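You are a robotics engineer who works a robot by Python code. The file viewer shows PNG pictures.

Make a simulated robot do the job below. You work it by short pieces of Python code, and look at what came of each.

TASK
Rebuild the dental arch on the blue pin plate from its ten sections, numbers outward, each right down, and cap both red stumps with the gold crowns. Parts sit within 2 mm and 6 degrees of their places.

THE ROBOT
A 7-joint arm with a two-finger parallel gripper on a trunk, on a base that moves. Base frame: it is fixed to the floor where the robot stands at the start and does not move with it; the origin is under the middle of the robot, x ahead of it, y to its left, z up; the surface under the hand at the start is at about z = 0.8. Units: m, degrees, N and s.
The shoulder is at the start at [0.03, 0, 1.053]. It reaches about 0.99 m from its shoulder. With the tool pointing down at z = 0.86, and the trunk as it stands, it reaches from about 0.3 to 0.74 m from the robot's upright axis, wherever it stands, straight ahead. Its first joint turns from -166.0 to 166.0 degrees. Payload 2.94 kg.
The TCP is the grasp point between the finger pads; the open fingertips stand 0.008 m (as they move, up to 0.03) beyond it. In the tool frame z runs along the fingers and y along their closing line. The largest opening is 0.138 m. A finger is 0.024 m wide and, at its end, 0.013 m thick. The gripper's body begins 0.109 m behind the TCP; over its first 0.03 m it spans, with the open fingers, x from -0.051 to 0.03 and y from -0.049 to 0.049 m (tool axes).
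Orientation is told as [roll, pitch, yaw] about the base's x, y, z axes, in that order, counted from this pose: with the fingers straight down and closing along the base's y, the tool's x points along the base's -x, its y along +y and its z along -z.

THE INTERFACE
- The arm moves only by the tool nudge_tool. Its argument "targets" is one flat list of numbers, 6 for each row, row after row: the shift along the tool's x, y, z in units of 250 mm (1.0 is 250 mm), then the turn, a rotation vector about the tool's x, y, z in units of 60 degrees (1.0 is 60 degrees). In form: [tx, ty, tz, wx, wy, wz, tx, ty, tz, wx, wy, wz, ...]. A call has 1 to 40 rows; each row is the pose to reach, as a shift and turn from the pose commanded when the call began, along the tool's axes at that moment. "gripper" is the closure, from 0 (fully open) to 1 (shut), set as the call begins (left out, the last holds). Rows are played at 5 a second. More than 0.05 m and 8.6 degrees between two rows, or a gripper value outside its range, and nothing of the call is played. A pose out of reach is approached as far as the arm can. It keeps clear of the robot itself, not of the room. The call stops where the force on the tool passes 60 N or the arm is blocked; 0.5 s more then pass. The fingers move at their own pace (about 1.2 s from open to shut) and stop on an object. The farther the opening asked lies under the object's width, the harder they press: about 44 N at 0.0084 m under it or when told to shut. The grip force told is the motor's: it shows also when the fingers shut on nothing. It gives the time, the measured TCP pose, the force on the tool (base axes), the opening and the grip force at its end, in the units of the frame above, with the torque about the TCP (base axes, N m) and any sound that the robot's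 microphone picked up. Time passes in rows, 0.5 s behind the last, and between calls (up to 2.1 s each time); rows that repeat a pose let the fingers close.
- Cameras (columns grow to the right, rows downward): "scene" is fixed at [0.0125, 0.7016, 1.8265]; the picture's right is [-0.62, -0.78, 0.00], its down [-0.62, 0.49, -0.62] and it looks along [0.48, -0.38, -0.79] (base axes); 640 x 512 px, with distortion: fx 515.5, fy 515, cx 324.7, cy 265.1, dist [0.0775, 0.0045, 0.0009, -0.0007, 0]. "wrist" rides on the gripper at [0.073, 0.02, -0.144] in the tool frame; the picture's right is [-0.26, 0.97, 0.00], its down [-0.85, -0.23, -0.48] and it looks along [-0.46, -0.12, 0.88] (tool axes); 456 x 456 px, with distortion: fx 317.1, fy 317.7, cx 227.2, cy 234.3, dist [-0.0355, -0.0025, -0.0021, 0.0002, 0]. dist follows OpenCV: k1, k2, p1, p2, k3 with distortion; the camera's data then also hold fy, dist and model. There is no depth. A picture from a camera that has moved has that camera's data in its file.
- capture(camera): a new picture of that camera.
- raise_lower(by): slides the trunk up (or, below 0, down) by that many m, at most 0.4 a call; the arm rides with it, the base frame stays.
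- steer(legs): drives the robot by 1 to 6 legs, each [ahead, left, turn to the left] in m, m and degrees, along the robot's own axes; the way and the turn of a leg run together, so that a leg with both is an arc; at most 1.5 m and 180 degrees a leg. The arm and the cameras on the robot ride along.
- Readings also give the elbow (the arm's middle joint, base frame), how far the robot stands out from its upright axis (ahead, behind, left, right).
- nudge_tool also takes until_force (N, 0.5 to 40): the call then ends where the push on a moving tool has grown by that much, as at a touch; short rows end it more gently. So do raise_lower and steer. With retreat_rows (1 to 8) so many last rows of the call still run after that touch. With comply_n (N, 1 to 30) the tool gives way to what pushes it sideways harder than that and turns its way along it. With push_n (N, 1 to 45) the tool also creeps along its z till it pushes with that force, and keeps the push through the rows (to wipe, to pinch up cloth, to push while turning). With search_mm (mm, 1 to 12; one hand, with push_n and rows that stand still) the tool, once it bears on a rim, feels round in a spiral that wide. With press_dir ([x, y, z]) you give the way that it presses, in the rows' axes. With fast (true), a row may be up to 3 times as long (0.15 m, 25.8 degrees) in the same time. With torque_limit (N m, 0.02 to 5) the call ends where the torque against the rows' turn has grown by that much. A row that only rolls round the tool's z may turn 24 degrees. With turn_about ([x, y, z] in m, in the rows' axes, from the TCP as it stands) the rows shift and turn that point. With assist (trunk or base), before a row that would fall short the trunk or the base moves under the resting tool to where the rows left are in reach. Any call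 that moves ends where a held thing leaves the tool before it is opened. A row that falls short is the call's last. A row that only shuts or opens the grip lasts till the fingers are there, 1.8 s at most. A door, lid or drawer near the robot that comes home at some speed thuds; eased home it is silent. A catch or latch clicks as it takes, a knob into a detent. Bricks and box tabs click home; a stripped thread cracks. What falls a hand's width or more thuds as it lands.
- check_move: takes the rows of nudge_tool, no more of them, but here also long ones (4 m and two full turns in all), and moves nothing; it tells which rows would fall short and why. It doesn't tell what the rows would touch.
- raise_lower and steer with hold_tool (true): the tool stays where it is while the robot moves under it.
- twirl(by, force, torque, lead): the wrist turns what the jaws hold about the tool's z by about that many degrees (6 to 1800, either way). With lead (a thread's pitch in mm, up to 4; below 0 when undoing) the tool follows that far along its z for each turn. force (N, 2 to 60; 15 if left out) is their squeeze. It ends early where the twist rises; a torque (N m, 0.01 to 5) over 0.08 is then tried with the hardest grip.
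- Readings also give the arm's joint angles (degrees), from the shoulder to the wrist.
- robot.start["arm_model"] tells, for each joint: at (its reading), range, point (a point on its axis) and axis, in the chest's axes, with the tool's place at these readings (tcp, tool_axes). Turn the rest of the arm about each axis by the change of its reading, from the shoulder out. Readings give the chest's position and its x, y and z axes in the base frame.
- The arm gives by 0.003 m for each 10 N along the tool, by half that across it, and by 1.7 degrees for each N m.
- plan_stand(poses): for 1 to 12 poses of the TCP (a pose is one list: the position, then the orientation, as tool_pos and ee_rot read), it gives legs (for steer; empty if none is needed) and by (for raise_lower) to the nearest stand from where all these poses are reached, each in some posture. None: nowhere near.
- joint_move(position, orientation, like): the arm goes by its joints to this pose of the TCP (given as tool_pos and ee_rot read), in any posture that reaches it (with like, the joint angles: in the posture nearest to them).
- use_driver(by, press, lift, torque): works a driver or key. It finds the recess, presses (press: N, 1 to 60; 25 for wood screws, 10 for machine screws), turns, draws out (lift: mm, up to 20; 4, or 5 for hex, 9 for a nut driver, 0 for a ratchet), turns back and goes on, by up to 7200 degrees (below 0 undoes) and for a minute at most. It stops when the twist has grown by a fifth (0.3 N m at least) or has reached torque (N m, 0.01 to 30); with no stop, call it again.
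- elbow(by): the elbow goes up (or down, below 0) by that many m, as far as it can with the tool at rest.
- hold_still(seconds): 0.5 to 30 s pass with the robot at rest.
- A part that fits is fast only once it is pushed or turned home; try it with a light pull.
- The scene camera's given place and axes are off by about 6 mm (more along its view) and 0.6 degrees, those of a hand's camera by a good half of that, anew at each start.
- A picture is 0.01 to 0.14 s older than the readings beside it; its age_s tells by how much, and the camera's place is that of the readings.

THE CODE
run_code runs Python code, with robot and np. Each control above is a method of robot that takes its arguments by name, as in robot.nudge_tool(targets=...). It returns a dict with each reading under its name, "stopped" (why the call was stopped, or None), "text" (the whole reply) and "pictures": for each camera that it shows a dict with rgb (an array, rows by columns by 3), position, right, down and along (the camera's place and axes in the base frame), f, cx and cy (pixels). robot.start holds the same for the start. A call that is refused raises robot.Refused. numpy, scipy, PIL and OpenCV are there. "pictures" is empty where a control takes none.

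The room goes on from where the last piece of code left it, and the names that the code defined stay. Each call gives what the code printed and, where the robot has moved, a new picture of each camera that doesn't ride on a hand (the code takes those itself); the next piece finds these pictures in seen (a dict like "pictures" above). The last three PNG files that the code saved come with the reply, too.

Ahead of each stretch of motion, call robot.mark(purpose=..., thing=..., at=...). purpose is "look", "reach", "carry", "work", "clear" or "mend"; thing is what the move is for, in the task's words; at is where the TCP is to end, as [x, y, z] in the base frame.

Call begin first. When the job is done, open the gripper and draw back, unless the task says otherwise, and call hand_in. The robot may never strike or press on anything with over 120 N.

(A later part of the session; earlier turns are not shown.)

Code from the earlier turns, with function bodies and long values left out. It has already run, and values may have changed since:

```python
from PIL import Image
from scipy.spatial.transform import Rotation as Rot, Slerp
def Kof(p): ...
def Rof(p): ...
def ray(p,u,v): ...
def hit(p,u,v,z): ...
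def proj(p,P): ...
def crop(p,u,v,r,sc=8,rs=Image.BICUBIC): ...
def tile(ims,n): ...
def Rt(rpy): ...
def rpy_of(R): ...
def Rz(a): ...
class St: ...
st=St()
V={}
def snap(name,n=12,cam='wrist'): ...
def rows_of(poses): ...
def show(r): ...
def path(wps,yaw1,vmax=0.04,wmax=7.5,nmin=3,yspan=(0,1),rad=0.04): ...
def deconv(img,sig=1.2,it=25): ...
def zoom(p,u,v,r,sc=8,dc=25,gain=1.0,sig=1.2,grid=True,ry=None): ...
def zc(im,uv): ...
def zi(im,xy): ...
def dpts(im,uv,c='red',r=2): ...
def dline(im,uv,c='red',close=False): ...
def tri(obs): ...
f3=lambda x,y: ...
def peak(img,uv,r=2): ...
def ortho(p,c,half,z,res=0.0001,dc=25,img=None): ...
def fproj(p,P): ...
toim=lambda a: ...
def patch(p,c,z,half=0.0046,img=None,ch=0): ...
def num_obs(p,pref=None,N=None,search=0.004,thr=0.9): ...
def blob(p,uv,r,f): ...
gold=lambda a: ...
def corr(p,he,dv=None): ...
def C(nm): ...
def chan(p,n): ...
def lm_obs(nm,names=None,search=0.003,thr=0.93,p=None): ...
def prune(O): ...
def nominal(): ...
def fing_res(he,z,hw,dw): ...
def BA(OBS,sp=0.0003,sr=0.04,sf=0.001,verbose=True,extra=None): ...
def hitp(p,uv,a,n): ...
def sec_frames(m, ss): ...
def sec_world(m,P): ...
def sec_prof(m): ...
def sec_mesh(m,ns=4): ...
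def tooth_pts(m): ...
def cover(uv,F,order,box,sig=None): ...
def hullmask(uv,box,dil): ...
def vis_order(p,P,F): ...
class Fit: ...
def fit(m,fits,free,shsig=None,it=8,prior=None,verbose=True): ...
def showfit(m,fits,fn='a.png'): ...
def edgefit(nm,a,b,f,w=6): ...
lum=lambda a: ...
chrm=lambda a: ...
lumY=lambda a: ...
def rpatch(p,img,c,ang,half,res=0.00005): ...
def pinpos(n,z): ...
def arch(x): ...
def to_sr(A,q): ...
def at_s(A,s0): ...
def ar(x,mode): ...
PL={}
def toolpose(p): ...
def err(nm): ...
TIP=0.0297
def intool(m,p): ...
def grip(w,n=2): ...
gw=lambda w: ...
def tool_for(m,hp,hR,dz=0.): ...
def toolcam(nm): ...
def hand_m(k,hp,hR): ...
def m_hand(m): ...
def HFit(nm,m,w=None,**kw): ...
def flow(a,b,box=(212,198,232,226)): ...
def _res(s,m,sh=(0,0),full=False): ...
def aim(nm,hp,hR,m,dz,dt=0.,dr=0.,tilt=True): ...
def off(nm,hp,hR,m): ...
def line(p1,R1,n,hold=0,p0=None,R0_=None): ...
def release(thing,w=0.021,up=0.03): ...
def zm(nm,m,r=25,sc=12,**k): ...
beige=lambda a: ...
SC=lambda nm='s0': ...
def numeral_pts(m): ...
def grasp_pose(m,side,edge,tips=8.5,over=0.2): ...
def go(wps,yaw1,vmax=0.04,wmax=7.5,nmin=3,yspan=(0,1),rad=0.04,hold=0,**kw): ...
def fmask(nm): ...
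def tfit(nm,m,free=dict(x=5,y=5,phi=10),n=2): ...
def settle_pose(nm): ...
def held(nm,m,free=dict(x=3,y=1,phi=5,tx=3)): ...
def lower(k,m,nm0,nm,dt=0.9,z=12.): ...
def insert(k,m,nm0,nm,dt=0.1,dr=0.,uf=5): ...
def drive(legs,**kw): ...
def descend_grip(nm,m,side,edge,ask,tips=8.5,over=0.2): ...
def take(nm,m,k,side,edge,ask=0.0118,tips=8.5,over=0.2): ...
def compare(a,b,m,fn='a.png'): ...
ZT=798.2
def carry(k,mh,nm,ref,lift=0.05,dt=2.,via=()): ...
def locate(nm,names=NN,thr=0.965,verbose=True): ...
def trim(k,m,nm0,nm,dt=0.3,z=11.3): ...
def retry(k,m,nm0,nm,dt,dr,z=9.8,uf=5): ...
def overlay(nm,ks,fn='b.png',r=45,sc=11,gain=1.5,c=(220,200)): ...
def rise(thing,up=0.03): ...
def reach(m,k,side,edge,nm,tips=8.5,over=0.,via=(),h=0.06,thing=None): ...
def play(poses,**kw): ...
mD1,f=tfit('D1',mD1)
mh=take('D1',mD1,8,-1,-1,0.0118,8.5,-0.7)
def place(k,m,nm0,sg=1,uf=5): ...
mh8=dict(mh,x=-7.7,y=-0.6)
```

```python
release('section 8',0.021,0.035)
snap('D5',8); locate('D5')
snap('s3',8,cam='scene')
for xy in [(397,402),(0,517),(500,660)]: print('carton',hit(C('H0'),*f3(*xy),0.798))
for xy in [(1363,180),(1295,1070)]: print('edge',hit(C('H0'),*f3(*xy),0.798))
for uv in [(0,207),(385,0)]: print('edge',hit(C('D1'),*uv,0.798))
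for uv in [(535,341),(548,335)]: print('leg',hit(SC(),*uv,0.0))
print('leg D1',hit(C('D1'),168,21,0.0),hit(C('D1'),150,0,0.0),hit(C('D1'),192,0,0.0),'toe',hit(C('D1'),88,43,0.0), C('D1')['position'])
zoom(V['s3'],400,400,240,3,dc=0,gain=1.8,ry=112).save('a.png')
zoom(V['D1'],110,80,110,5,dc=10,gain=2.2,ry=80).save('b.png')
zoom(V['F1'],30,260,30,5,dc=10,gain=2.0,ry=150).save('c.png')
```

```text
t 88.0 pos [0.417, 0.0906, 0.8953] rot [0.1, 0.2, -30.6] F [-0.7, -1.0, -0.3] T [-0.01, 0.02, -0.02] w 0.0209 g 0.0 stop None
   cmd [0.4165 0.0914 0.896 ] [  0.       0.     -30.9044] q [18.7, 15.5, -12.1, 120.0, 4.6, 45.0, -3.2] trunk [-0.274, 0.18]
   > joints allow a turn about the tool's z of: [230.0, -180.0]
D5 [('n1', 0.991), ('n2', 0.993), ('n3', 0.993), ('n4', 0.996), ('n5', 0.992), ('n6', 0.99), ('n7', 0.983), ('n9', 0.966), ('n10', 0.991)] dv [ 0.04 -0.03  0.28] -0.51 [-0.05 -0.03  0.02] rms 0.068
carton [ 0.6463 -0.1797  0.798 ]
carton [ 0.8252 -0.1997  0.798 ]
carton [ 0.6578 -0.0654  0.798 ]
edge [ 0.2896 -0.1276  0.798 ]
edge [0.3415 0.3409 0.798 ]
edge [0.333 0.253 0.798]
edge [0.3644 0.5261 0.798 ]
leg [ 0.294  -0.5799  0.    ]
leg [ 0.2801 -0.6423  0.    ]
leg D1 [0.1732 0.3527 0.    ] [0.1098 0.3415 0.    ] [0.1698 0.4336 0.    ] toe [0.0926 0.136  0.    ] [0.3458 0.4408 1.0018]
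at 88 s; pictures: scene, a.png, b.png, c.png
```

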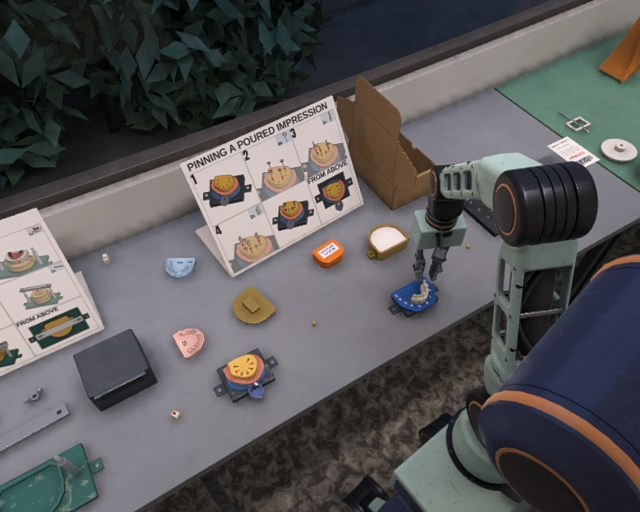

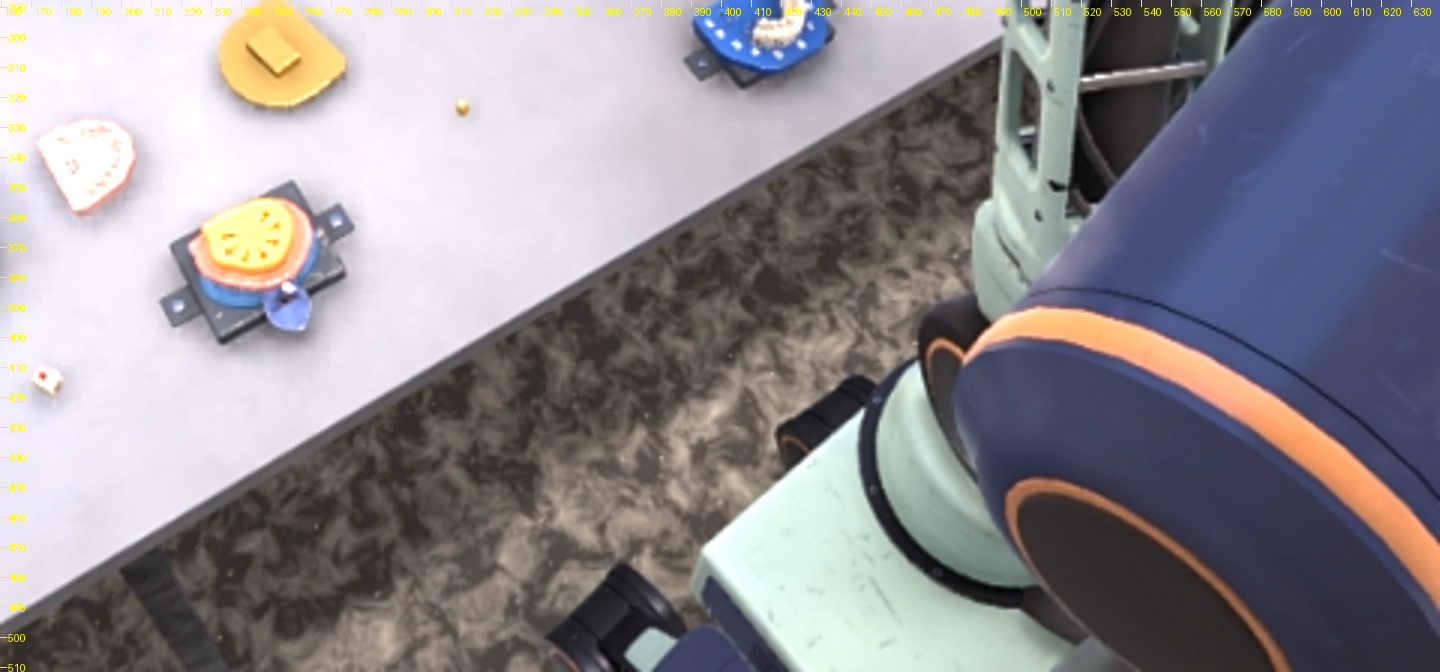

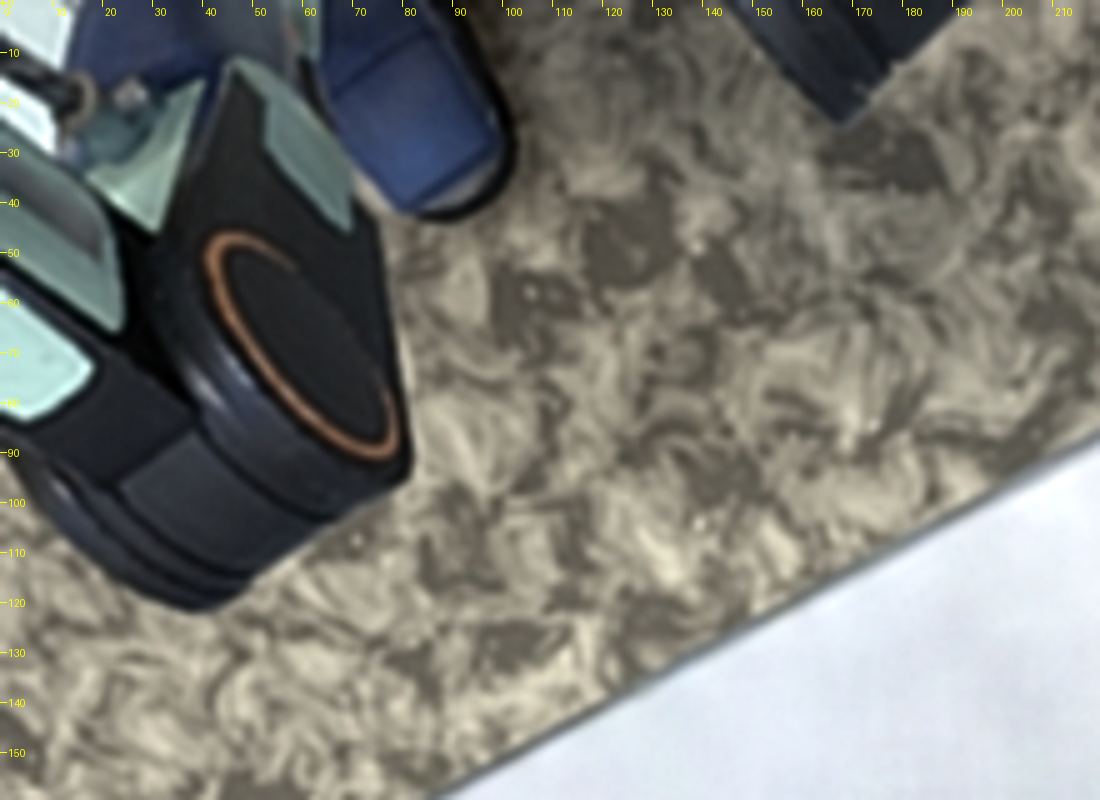

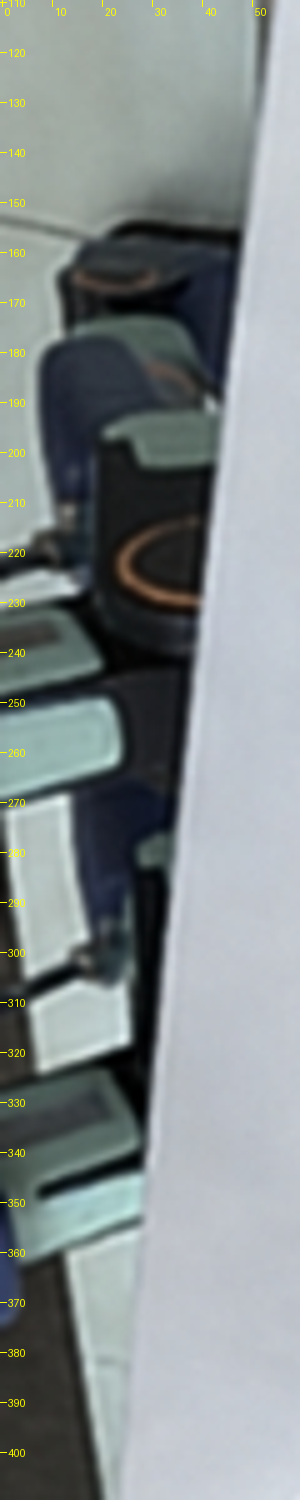

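```python
q2=dict(SC()); q2['position']=q2['position']-[0.0426,0.2885,0]
print('chest corner',tri([(SC(),(521.5,392)),(q2,(394.3,471.3))]))
print('chest low',tri([(SC(),(511,406.5)),(q2,(390.3,484))]))
print('knee',tri([(SC(),(455,421)),(q2,(367.3,475.7))]))
print('knee2',tri([(SC(),(433,442)),(q2,(342,500))]))
for uv in [(205,474),(229,511)]:
    print('leg',[hit(SC(),*uv,z)[:2] for z in (0,0.2,0.4,0.6,0.7)])
for x in (0.69,0.71,0.73,0.75,0.78):
    print(x,robot.check_move(targets=rows_of([(np.array([0.042+x,0.29,0.836]),Rt([0,0,0]))]))['text'])
print(robot.plan_stand(poses=[[0.797,-0.233,0.836,0,0,-20]])['text'])
print(st.last['text'])
for ph in (67,247,337):
    m=dict(PL[3],x=797,y=-233.5,z=ZT,phi=ph,tR=3.6,tH=8.5); f=Fit(C('H0'),m); m=fit(m,[f],dict(x=5,y=5,phi=20))
f.show(m).save('a.png')
```

```text
chest corner (array([0.099 , 0.1611, 0.8967]), [array([0.21, 0.29]), array([-0.2 , -0.34])])
chest low (array([0.0979, 0.1633, 0.8304]), [array([0.49, 0.66]), array([-0.45, -0.78])])
knee (array([0.2052, 0.0886, 0.4082]), [array([0.15, 0.24]), array([-0.15, -0.27])])
knee2 (array([0.2027, 0.1763, 0.4011]), [array([0.21, 0.33]), array([-0.19, -0.37])])
leg [array([0.6605, 0.7066]), array([0.5889, 0.7068]), array([0.5174, 0.7071]), array([0.4459, 0.7073]), array([0.4101, 0.7075])]
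leg [array([0.5132, 0.7023]), array([0.4578, 0.703 ]), array([0.4023, 0.7037]), array([0.3469, 0.7045]), array([0.3191, 0.7048])]
0.69 every row is in reach
0.71 every row is in reach
0.73 every row is in reach
0.75 would fall short: row 1 (row 1: the arm is stretched; short by 0.01 m and 1.0 degrees; no clear posture reaches the last pose from here; it does with the base 0.1 m ahead and 0.0 to the left; it does with the tool turned by [0.0, -15.0, 0.0] degrees about the base axes; with assist the robot looks for a place from which the rows are in reach)
0.78 would fall short: row 1 (row 1: the arm is stretched; short by 0.044 m and 3.0 degrees; no clear posture reaches the last pose from here; it does with the base 0.1 m ahead and 0.0 to the left; it does with the tool turned by [21.0, -21.0, 0.0] degrees about the base axes; with assist the robot looks for a place from which the rows are in reach)
legs: [[0.3, -0.3, 0.0]]
by: -0.2
time_s: 88.0
tool_pos: [0.417, 0.0906, 0.8953]
ee_rot: [0.1, 0.2, -30.6]
force: [-0.7, -1.0, -0.3]
wrist_torque: [-0.01, 0.02, -0.02]
gripper_width: 0.0209
grasp_force: 0.0
joint angles: [18.7, 15.5, -12.1, 120.0, 4.6, 45.0, -3.2]
elbow: [0.1901, 0.242, 1.3914]
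joints allow a turn about the tool's z of: [230.0, -180.0]
trunk travel left (down, up): [-0.274, 0.18]
robot x, y, heading: [0.0421, 0.291, -0.4]
stands out: [0.43, 0.283, 0.283, 0.283]
chest position: [0.041, 0.2881, 1.0528]
chest axes: [[1.0, -0.0047, -0.0001], [0.0047, 1.0, 0.0001], [0.0001, -0.0001, 1.0]]
rms 0.95 x=796.86(0.06) y=-233.97(0.04) phi=64.94(0.50) []
rms 0.97 x=797.08(0.06) y=-232.98(0.05) phi=261.12(0.52) []
rms 2.95 x=797.67(0.07) y=-232.84(0.08) phi=339.94(0.84) []
at 88 s; pictures: scene, a.png
```

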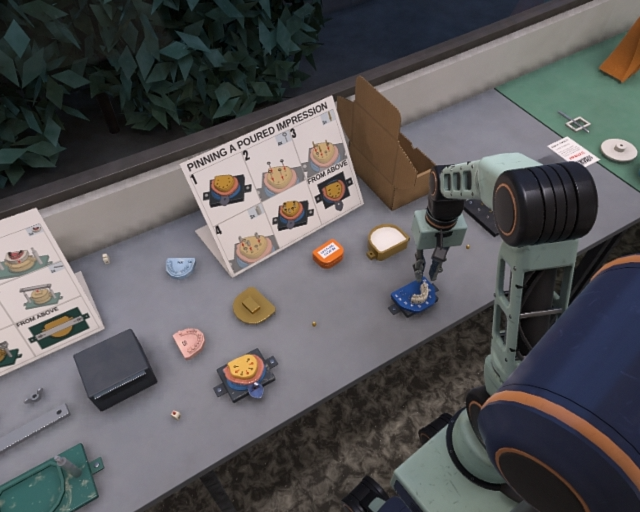

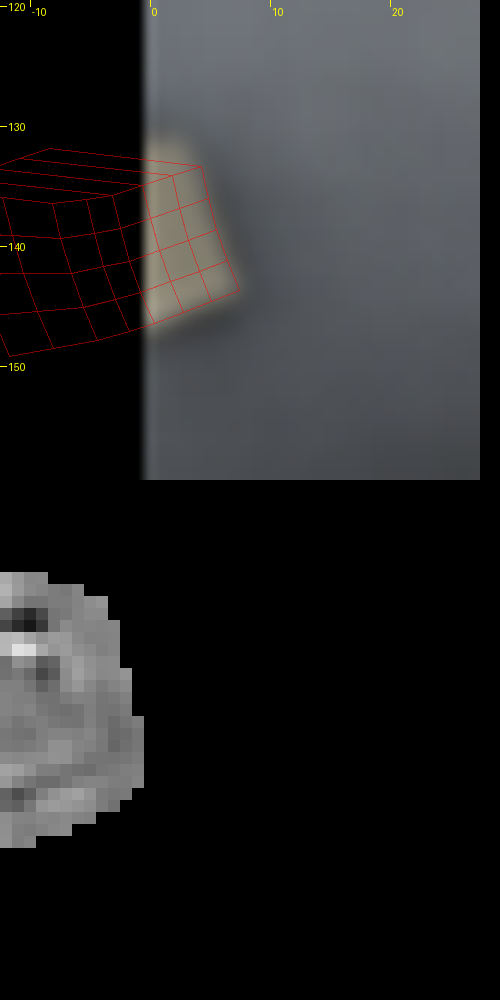

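```python
q=toolcam('H0')
for xo in (-0.012,-0.015):
    print(xo,[(hitp(q,f3(*xy),np.array([xo,0,0]),np.array([1.,0,0]))[1:]*1e3+[-14.65,29.5]).round(1) for xy in [(775,612),(822,598),(876,600),(808,735),(872,722),(942,722)]])
print('wall top',tri([(C('H0'),f3(320,455)),(SC(),(438.3,167))]),hitp(C('H0'),f3(0,548),np.array([0.8252,-0.1997,0.798]),np.array([0.111,0.994,0])))
print('tray pin',tri([(C('H0'),f3(712,185)),(C('H1'),(202,41))]),tri([(C('H0'),f3(735,68)),(SC(),(320+858/5,842/5))]))
zoom(V['s0'],425,190,55,10,dc=2,gain=1.3).save('a.png'); zoom(V['s1'],415,240,40,12,dc=2,gain=1.3).save('b.png'); zoom(V['s3'],428,262,40,12,dc=2,gain=1.3).save('c.png')
```

```text
-0.012 [array([ 6.3, 34.7]), array([14.1, 33.7]), array([21.9, 39.4]), array([ 7.3, 74. ]), array([15.2, 74.4]), array([23. , 77.9])]
-0.015 [array([ 6.4, 41.6]), array([13.8, 40.7]), array([21.2, 46.1]), array([ 7.3, 79. ]), array([14.9, 79.3]), array([22.3, 82.7])]
wall top (array([ 0.6451, -0.1812,  0.8881]), [array([-0.5 ,  0.38]), array([0.15, 0.15])]) [ 0.7655 -0.193   0.8793]
tray pin (array([ 0.5074, -0.2057,  0.8126]), [array([-0.08,  0.19]), array([ 0.16, -0.37])]) (array([ 0.5068, -0.2193,  0.9574]), [array([-9.14, 14.55]), array([3.8 , 0.47])])
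at 88 s; pictures: a.png, b.png, c.png
```

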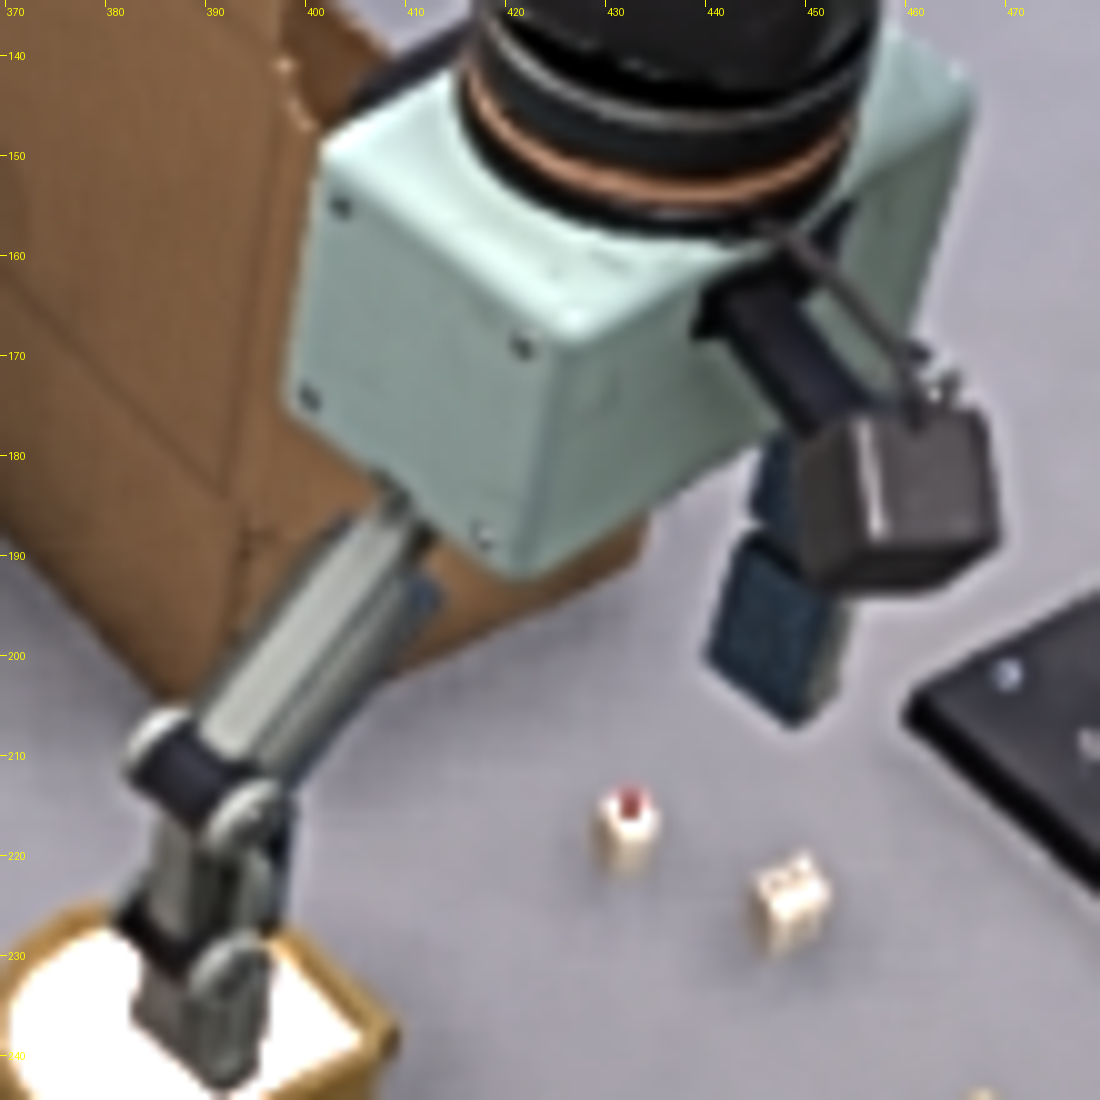

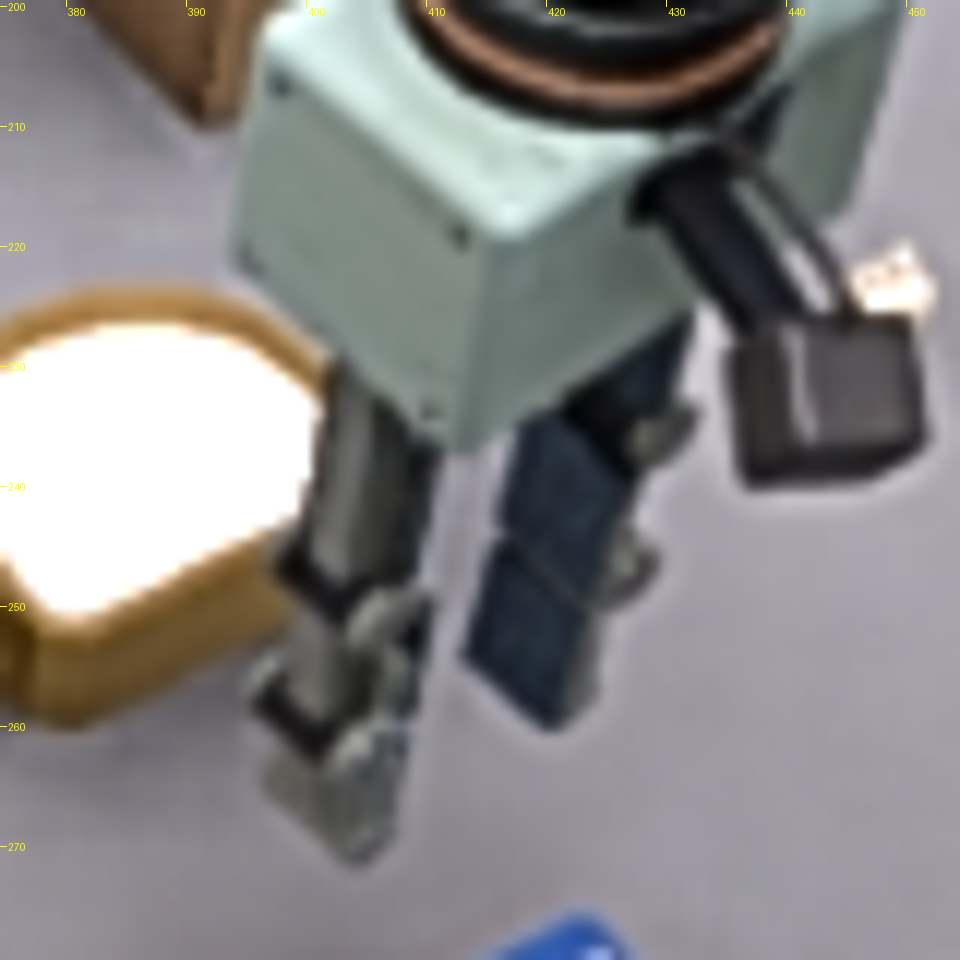

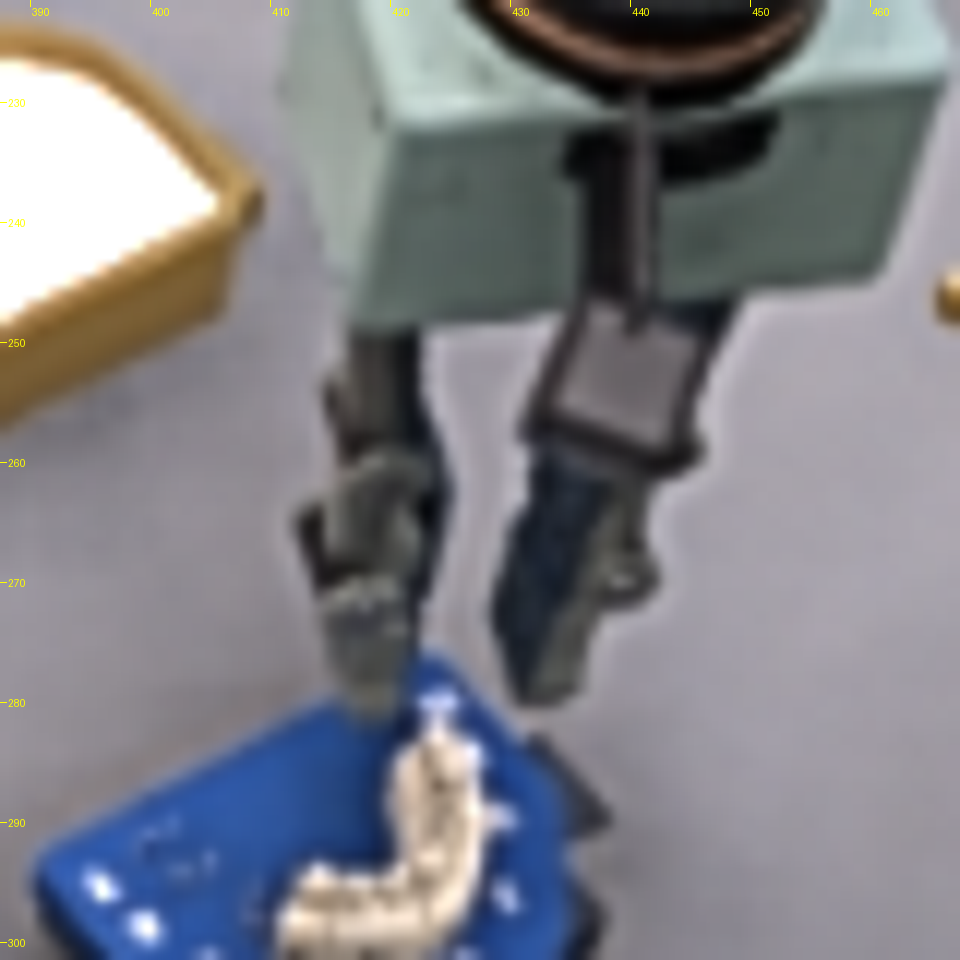

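```python
robot.mark(purpose='reach',thing='section 3',at=[0.802,-0.236,0.836])
drive([[0.072,-0.42,0]])
go([[0.70,-0.275,0.895],[0.809,-0.255,0.872]],-17,hold=2,gripper=gw(0.021))
snap('J0',14); settle_pose('J0')
toim(V['J0']['img']*1.2).resize((1140,1140),Image.BICUBIC).save('w.png'); ims=[]; cand=[]
for ph in (65,261):
    m,f=tfit('J0',dict(PL[3],x=797,y=-233.5,z=ZT,phi=ph,tR=3.6,tH=8.5),n=3); ims.append(f.show(m)); cand.append(m)
tile(ims,2).save('a.png')
```

```text
t 92.1 pos [0.4954, -0.3213, 0.8955] rot [0.0, 0.1, -29.7] F [1.1, -0.5, -0.7] T [0.03, 0.04, -0.01] w 0.0209 g 0.1 stop None
   cmd [ 0.4954 -0.3213  0.8955] [  0.    0.1 -29.7] q [18.8, 15.6, -12.0, 119.9, 4.6, 45.0, -3.3] trunk [-0.274, 0.18]
[0.1135, -0.1301, 0.7] [0.431, 0.283, 0.283, 0.283]
t 95.0 pos [0.8071, -0.2543, 0.8715] rot [0.0, -0.1, -16.8] F [-0.6, 0.2, -0.6] T [0.0, 0.0, 0.04] w 0.0209 g 0.0 stop None
   cmd [ 0.809 -0.255  0.872] [  0.   0. -17.] q [9.3, 59.6, -5.1, 46.4, 4.6, 74.1, 4.4] trunk [-0.274, 0.18]
   > mean force: [0.44, -0.13, 0.14]
   > joints allow a turn about the tool's z of: [180.0, -190.0]
rms 6.78 x=796.41(0.02) y=-234.07(0.01) phi=72.48(0.12) []
rms 2.68 x=796.66(0.02) y=-234.28(0.02) phi=260.97(0.14) []
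at 95 s; pictures: scene, w.png, a.png
```

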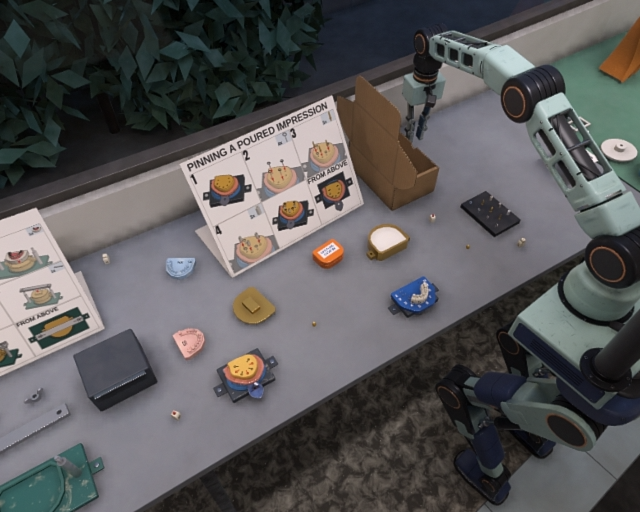

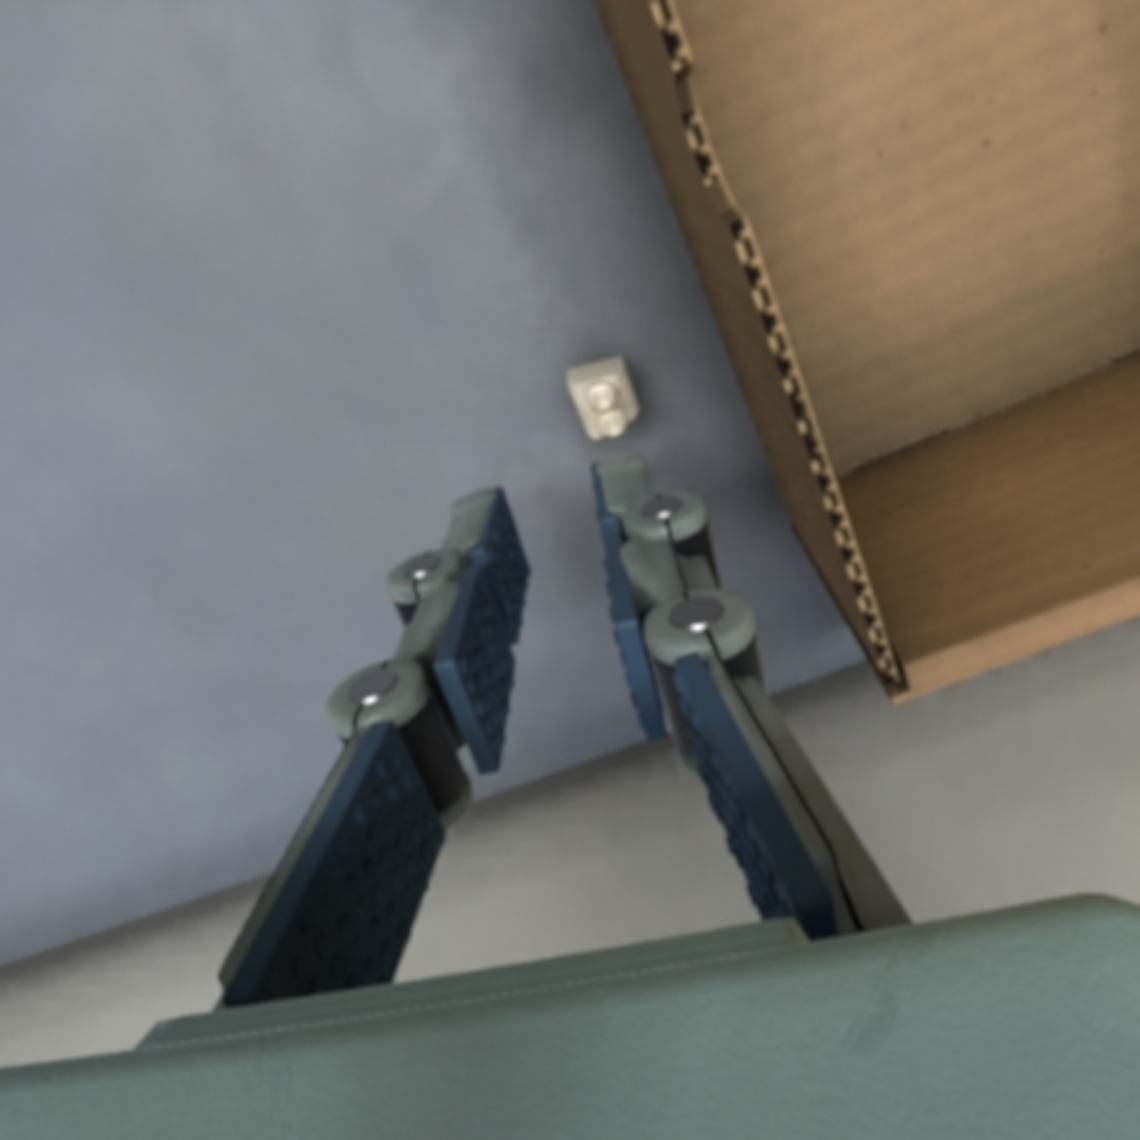

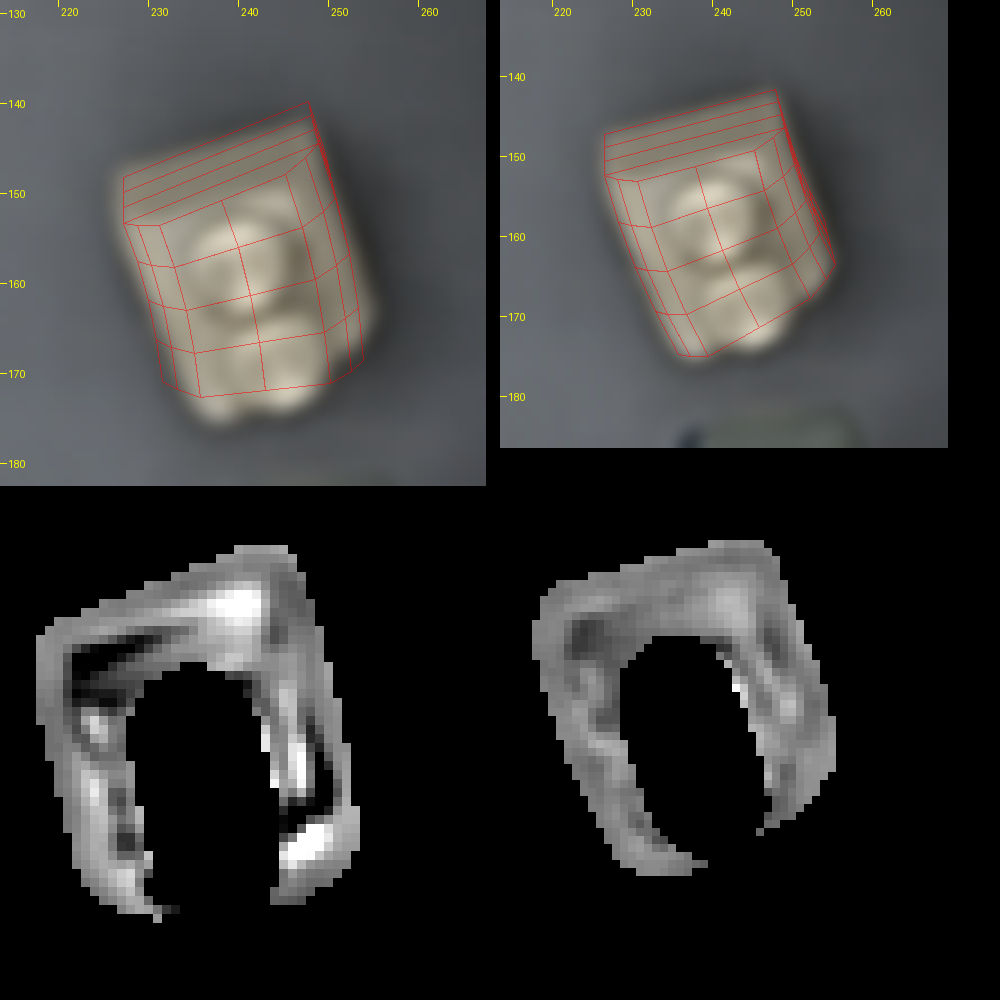

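```python
mJ=cand[1]
a=hit(C('J0'),237.3,0,0.798); b=hit(C('J0'),316.5,210,0.798); e=(b-a)/np.linalg.norm(b-a); nw=np.array([e[1],-e[0],0])
g,yaw,wd=grasp_pose(mJ,-1,1,8.5,-0.8); R=Rt([0,0,yaw])
cl=min((g+R@[x,0.0105+0.023,0]-a)@nw for x in(-.014,.014)); print(a,b,g,yaw,'clear',cl)
if cl>0.002:
    e_,_=err('J0'); t=g-e_+nw*0.0008+[0,0,0.022]
    go([t+[0,0,0.007],t],yaw,vmax=0.012,rad=0.007,hold=2)
    snap('J1',12); settle_pose('J1'); mJ1,f=tfit('J1',mJ,n=3); f.show(mJ1).save('a.png'); print(intool(mJ1,C('J1'))[0],err('J1'))
    toim(V['J1']['img']*1.2).resize((912,912),Image.BICUBIC).save('w.png')
```

```text
[ 0.7196 -0.1904  0.798 ] [ 0.8636 -0.2066  0.798 ] [ 0.79   -0.2329  0.8364] -9.670839950372965 clear 0.0001378553535061366
at 95 s; pictures: none, as the robot has not moved
```

```python
TL=Rot.from_rotvec(np.cross([0,0,1],nw)*np.radians(2.5)).as_matrix()
def jpose(nm,m,h):
    g,yaw,wd=grasp_pose(m,-1,1,8.5,-0.8); e_,a_=err(nm); tip=g-[0,0,TIP]-e_+nw*0.0014+[0,0,h]
    return tip+TL@[0,0,TIP],TL@Rt([0,0,yaw-a_[2]]),yaw
t,R,yaw=jpose('J0',mJ,0.021)
ps_=line(t,R,4,2); ps_=[(p_+[0,0,dz],R_) for (p_,R_),dz in zip(ps_,(0.002,0.003,0.002,0,0,0))]
play(ps_); st.yaw=yaw
snap('J1',12); settle_pose('J1'); mJ1,f=tfit('J1',mJ,n=3); f.show(mJ1).save('a.png'); print(intool(mJ1,C('J1'))[0],err('J1'), jpose('J1',mJ1,0.021)[0]-st.p)
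toim(V['J1']['img']*1.2).resize((912,912),Image.BICUBIC).save('w.png')
```

```text
t 96.3 pos [0.7881, -0.2349, 0.8571] rot [2.6, -0.1, -9.8] F [0.1, 0.3, 0.0] T [0.01, 0.0, 0.01] w 0.0209 g 0.1 stop None
   cmd [ 0.7908 -0.2361  0.8573] [ 2.4955  0.1497 -9.8645] q [9.8, 55.3, -2.4, 57.3, 5.0, 67.5, -2.7] trunk [-0.274, 0.18]
   > mean force: [-0.14, 0.35, -0.01]
   > joints allow a turn about the tool's z of: [190.0, -190.0]
rms 2.54 x=796.83(0.02) y=-234.56(0.02) phi=261.72(0.19) []
[-0.0071 -0.0006  0.0596] (array([-0.0014,  0.0006,  0.0005]), array([ 0.1063, -0.3201,  0.14  ])) [ 0.0005 -0.0005 -0.0004]
at 96 s; pictures: scene, a.png, w.png
```

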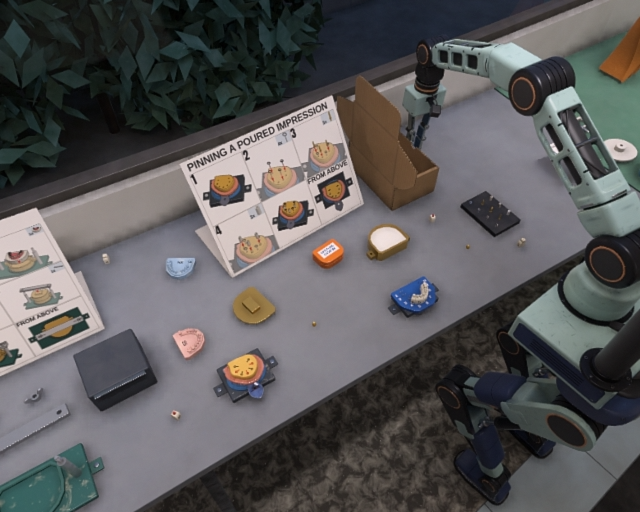

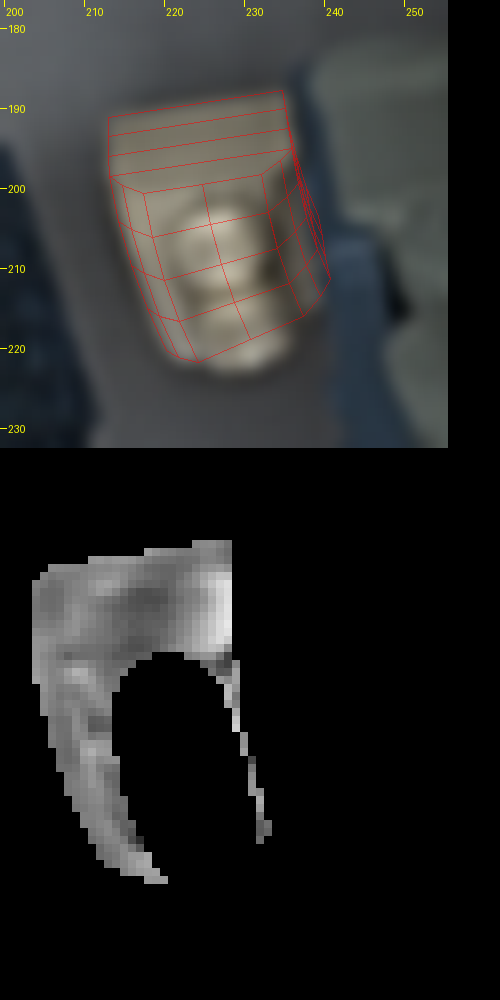

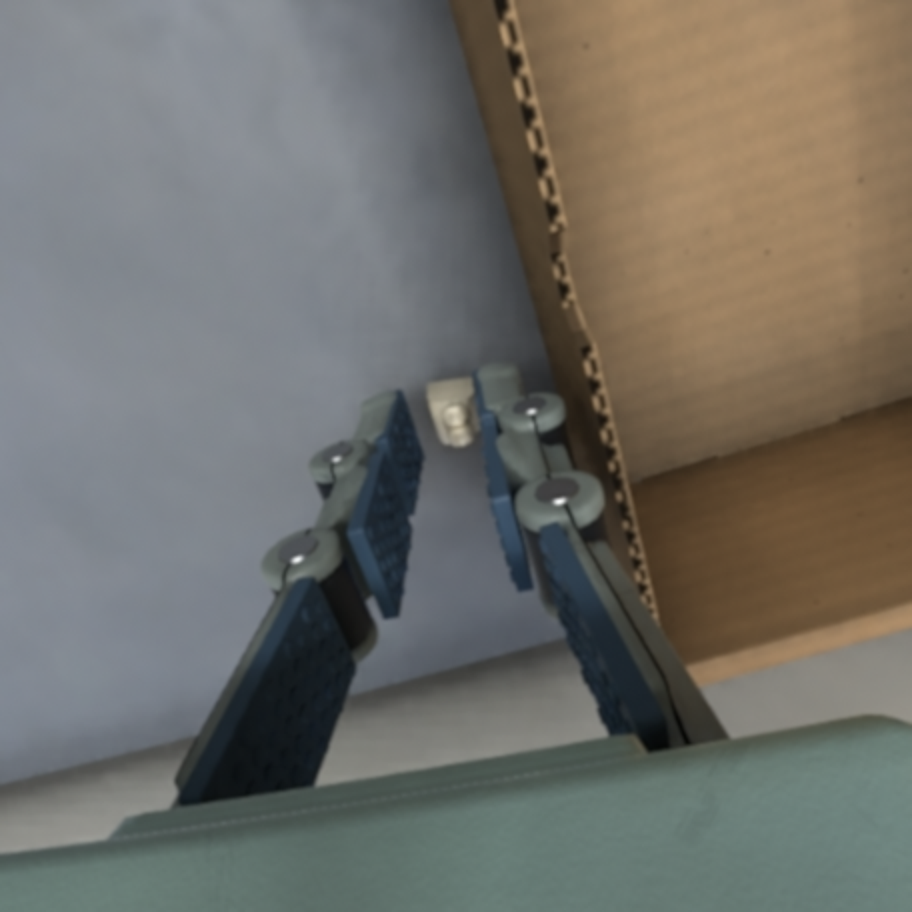

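```python
t,R,yaw=jpose('J1',mJ1,0); t=t-nw*0.0004
play([(t+[0,0,h],R) for h in (0.016,0.009,0.003,0,0)])
snap('J1a',10); settle_pose('J1a'); ma,f=tfit('J1a',dict(mJ1)); hp,hR=intool(ma,C('J1a')); print(hp*1e3)
if abs(hp[0]+0.0067)<0.0015:
    grip(0.012,1); snap('J1b',10)
    mh=hand_m(3,hp,hR); mh.update(tR=3.6,tH=8.5); print({q:round(mh[q],2) for q in ('x','y','z','phi')}); mh['y']=-0.6; mh,f2=held('J1b',mh)
    tile([f.show(ma),f2.show(mh)],2).save('a.png'); zoom(V['J1b'],220,205,40,12,gain=1.5).save('b.png')
```

```text
t 97.5 pos [0.7913, -0.2359, 0.8362] rot [2.7, -0.1, -9.3] F [-0.7, 0.5, 0.2] T [-0.02, 0.02, 0.0] w 0.0209 g 0.0 stop None
   cmd [ 0.7913 -0.2362  0.8359] [ 2.4974  0.1149 -9.0666] q [10.0, 57.1, -2.3, 57.2, 5.0, 65.7, -3.3] trunk [-0.274, 0.18]
   > joints allow a turn about the tool's z of: [190.0, -190.0]
rms 3.74 x=796.83(0.02) y=-233.96(0.02) phi=261.50(0.17) []
[-4.935   0.9804 38.3985]
at 97 s; pictures: scene
```

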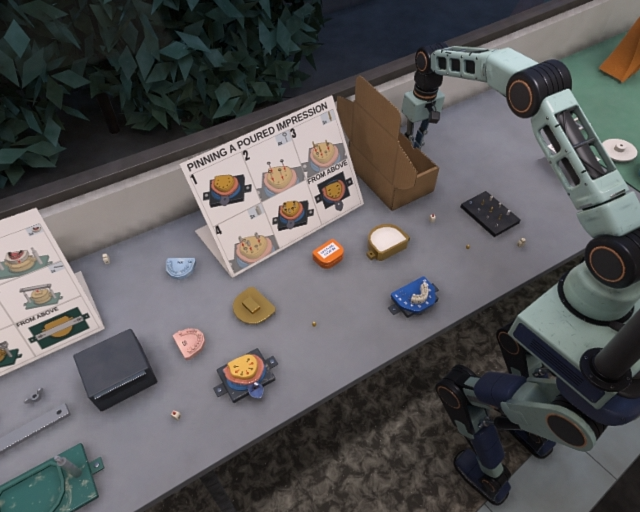

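```python
play(line(st.p+st.R[:,0]*0.0022,st.R,1,1))
snap('J1a',10); settle_pose('J1a'); ma,f=tfit('J1a',dict(ma)); hp,hR=intool(ma,C('J1a')); print(hp*1e3)
grip(0.012,1); snap('J1b',10)
mh=hand_m(3,hp,hR); mh.update(tR=3.6,tH=8.5); print({q:round(mh[q],2) for q in ('x','y','z','phi')}); mh['y']=-0.6; mh,f2=held('J1b',mh)
tile([f.show(ma),f2.show(mh)],2).save('a.png'); zoom(V['J1b'],220,205,40,12,gain=1.5).save('b.png')
```

```text
t 97.9 pos [0.7883, -0.2355, 0.8381] rot [2.6, -0.1, -9.3] F [-0.2, 0.3, 0.2] T [-0.01, 0.01, -0.02] w 0.0209 g 0.0 stop None
   cmd [ 0.7891 -0.2358  0.8359] [ 2.4974  0.1149 -9.0666] q [10.0, 56.5, -2.3, 58.3, 5.0, 65.2, -3.4] trunk [-0.274, 0.18]
   > joints allow a turn about the tool's z of: [190.0, -190.0]
rms 4.08 x=796.50(0.02) y=-234.27(0.02) phi=261.01(0.19) []
[-7.3088  0.9428 39.5222]
t 98.5 pos [0.7885, -0.2353, 0.838] rot [2.6, -0.1, -8.7] F [0.0, 0.8, -0.5] T [0.01, 0.02, 0.01] w 0.0152 g 13.7 stop None
   cmd [ 0.7891 -0.2358  0.8359] [ 2.4974  0.1149 -9.0666] q [10.0, 56.6, -2.2, 58.2, 4.9, 65.3, -3.8] trunk [-0.274, 0.18]
   > mean force: [0.18, -0.21, -0.17]
   > joints allow a turn about the tool's z of: [190.0, -190.0]
{'x': np.float64(7.31), 'y': np.float64(0.94), 'z': np.float64(-39.52), 'phi': np.float64(-89.72)}
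rms 6.67 x=7.94(0.05) y=-1.00(0.05) phi=-89.38(0.24) tx=3.57(0.28) []
at 99 s; pictures: scene, a.png, b.png
```

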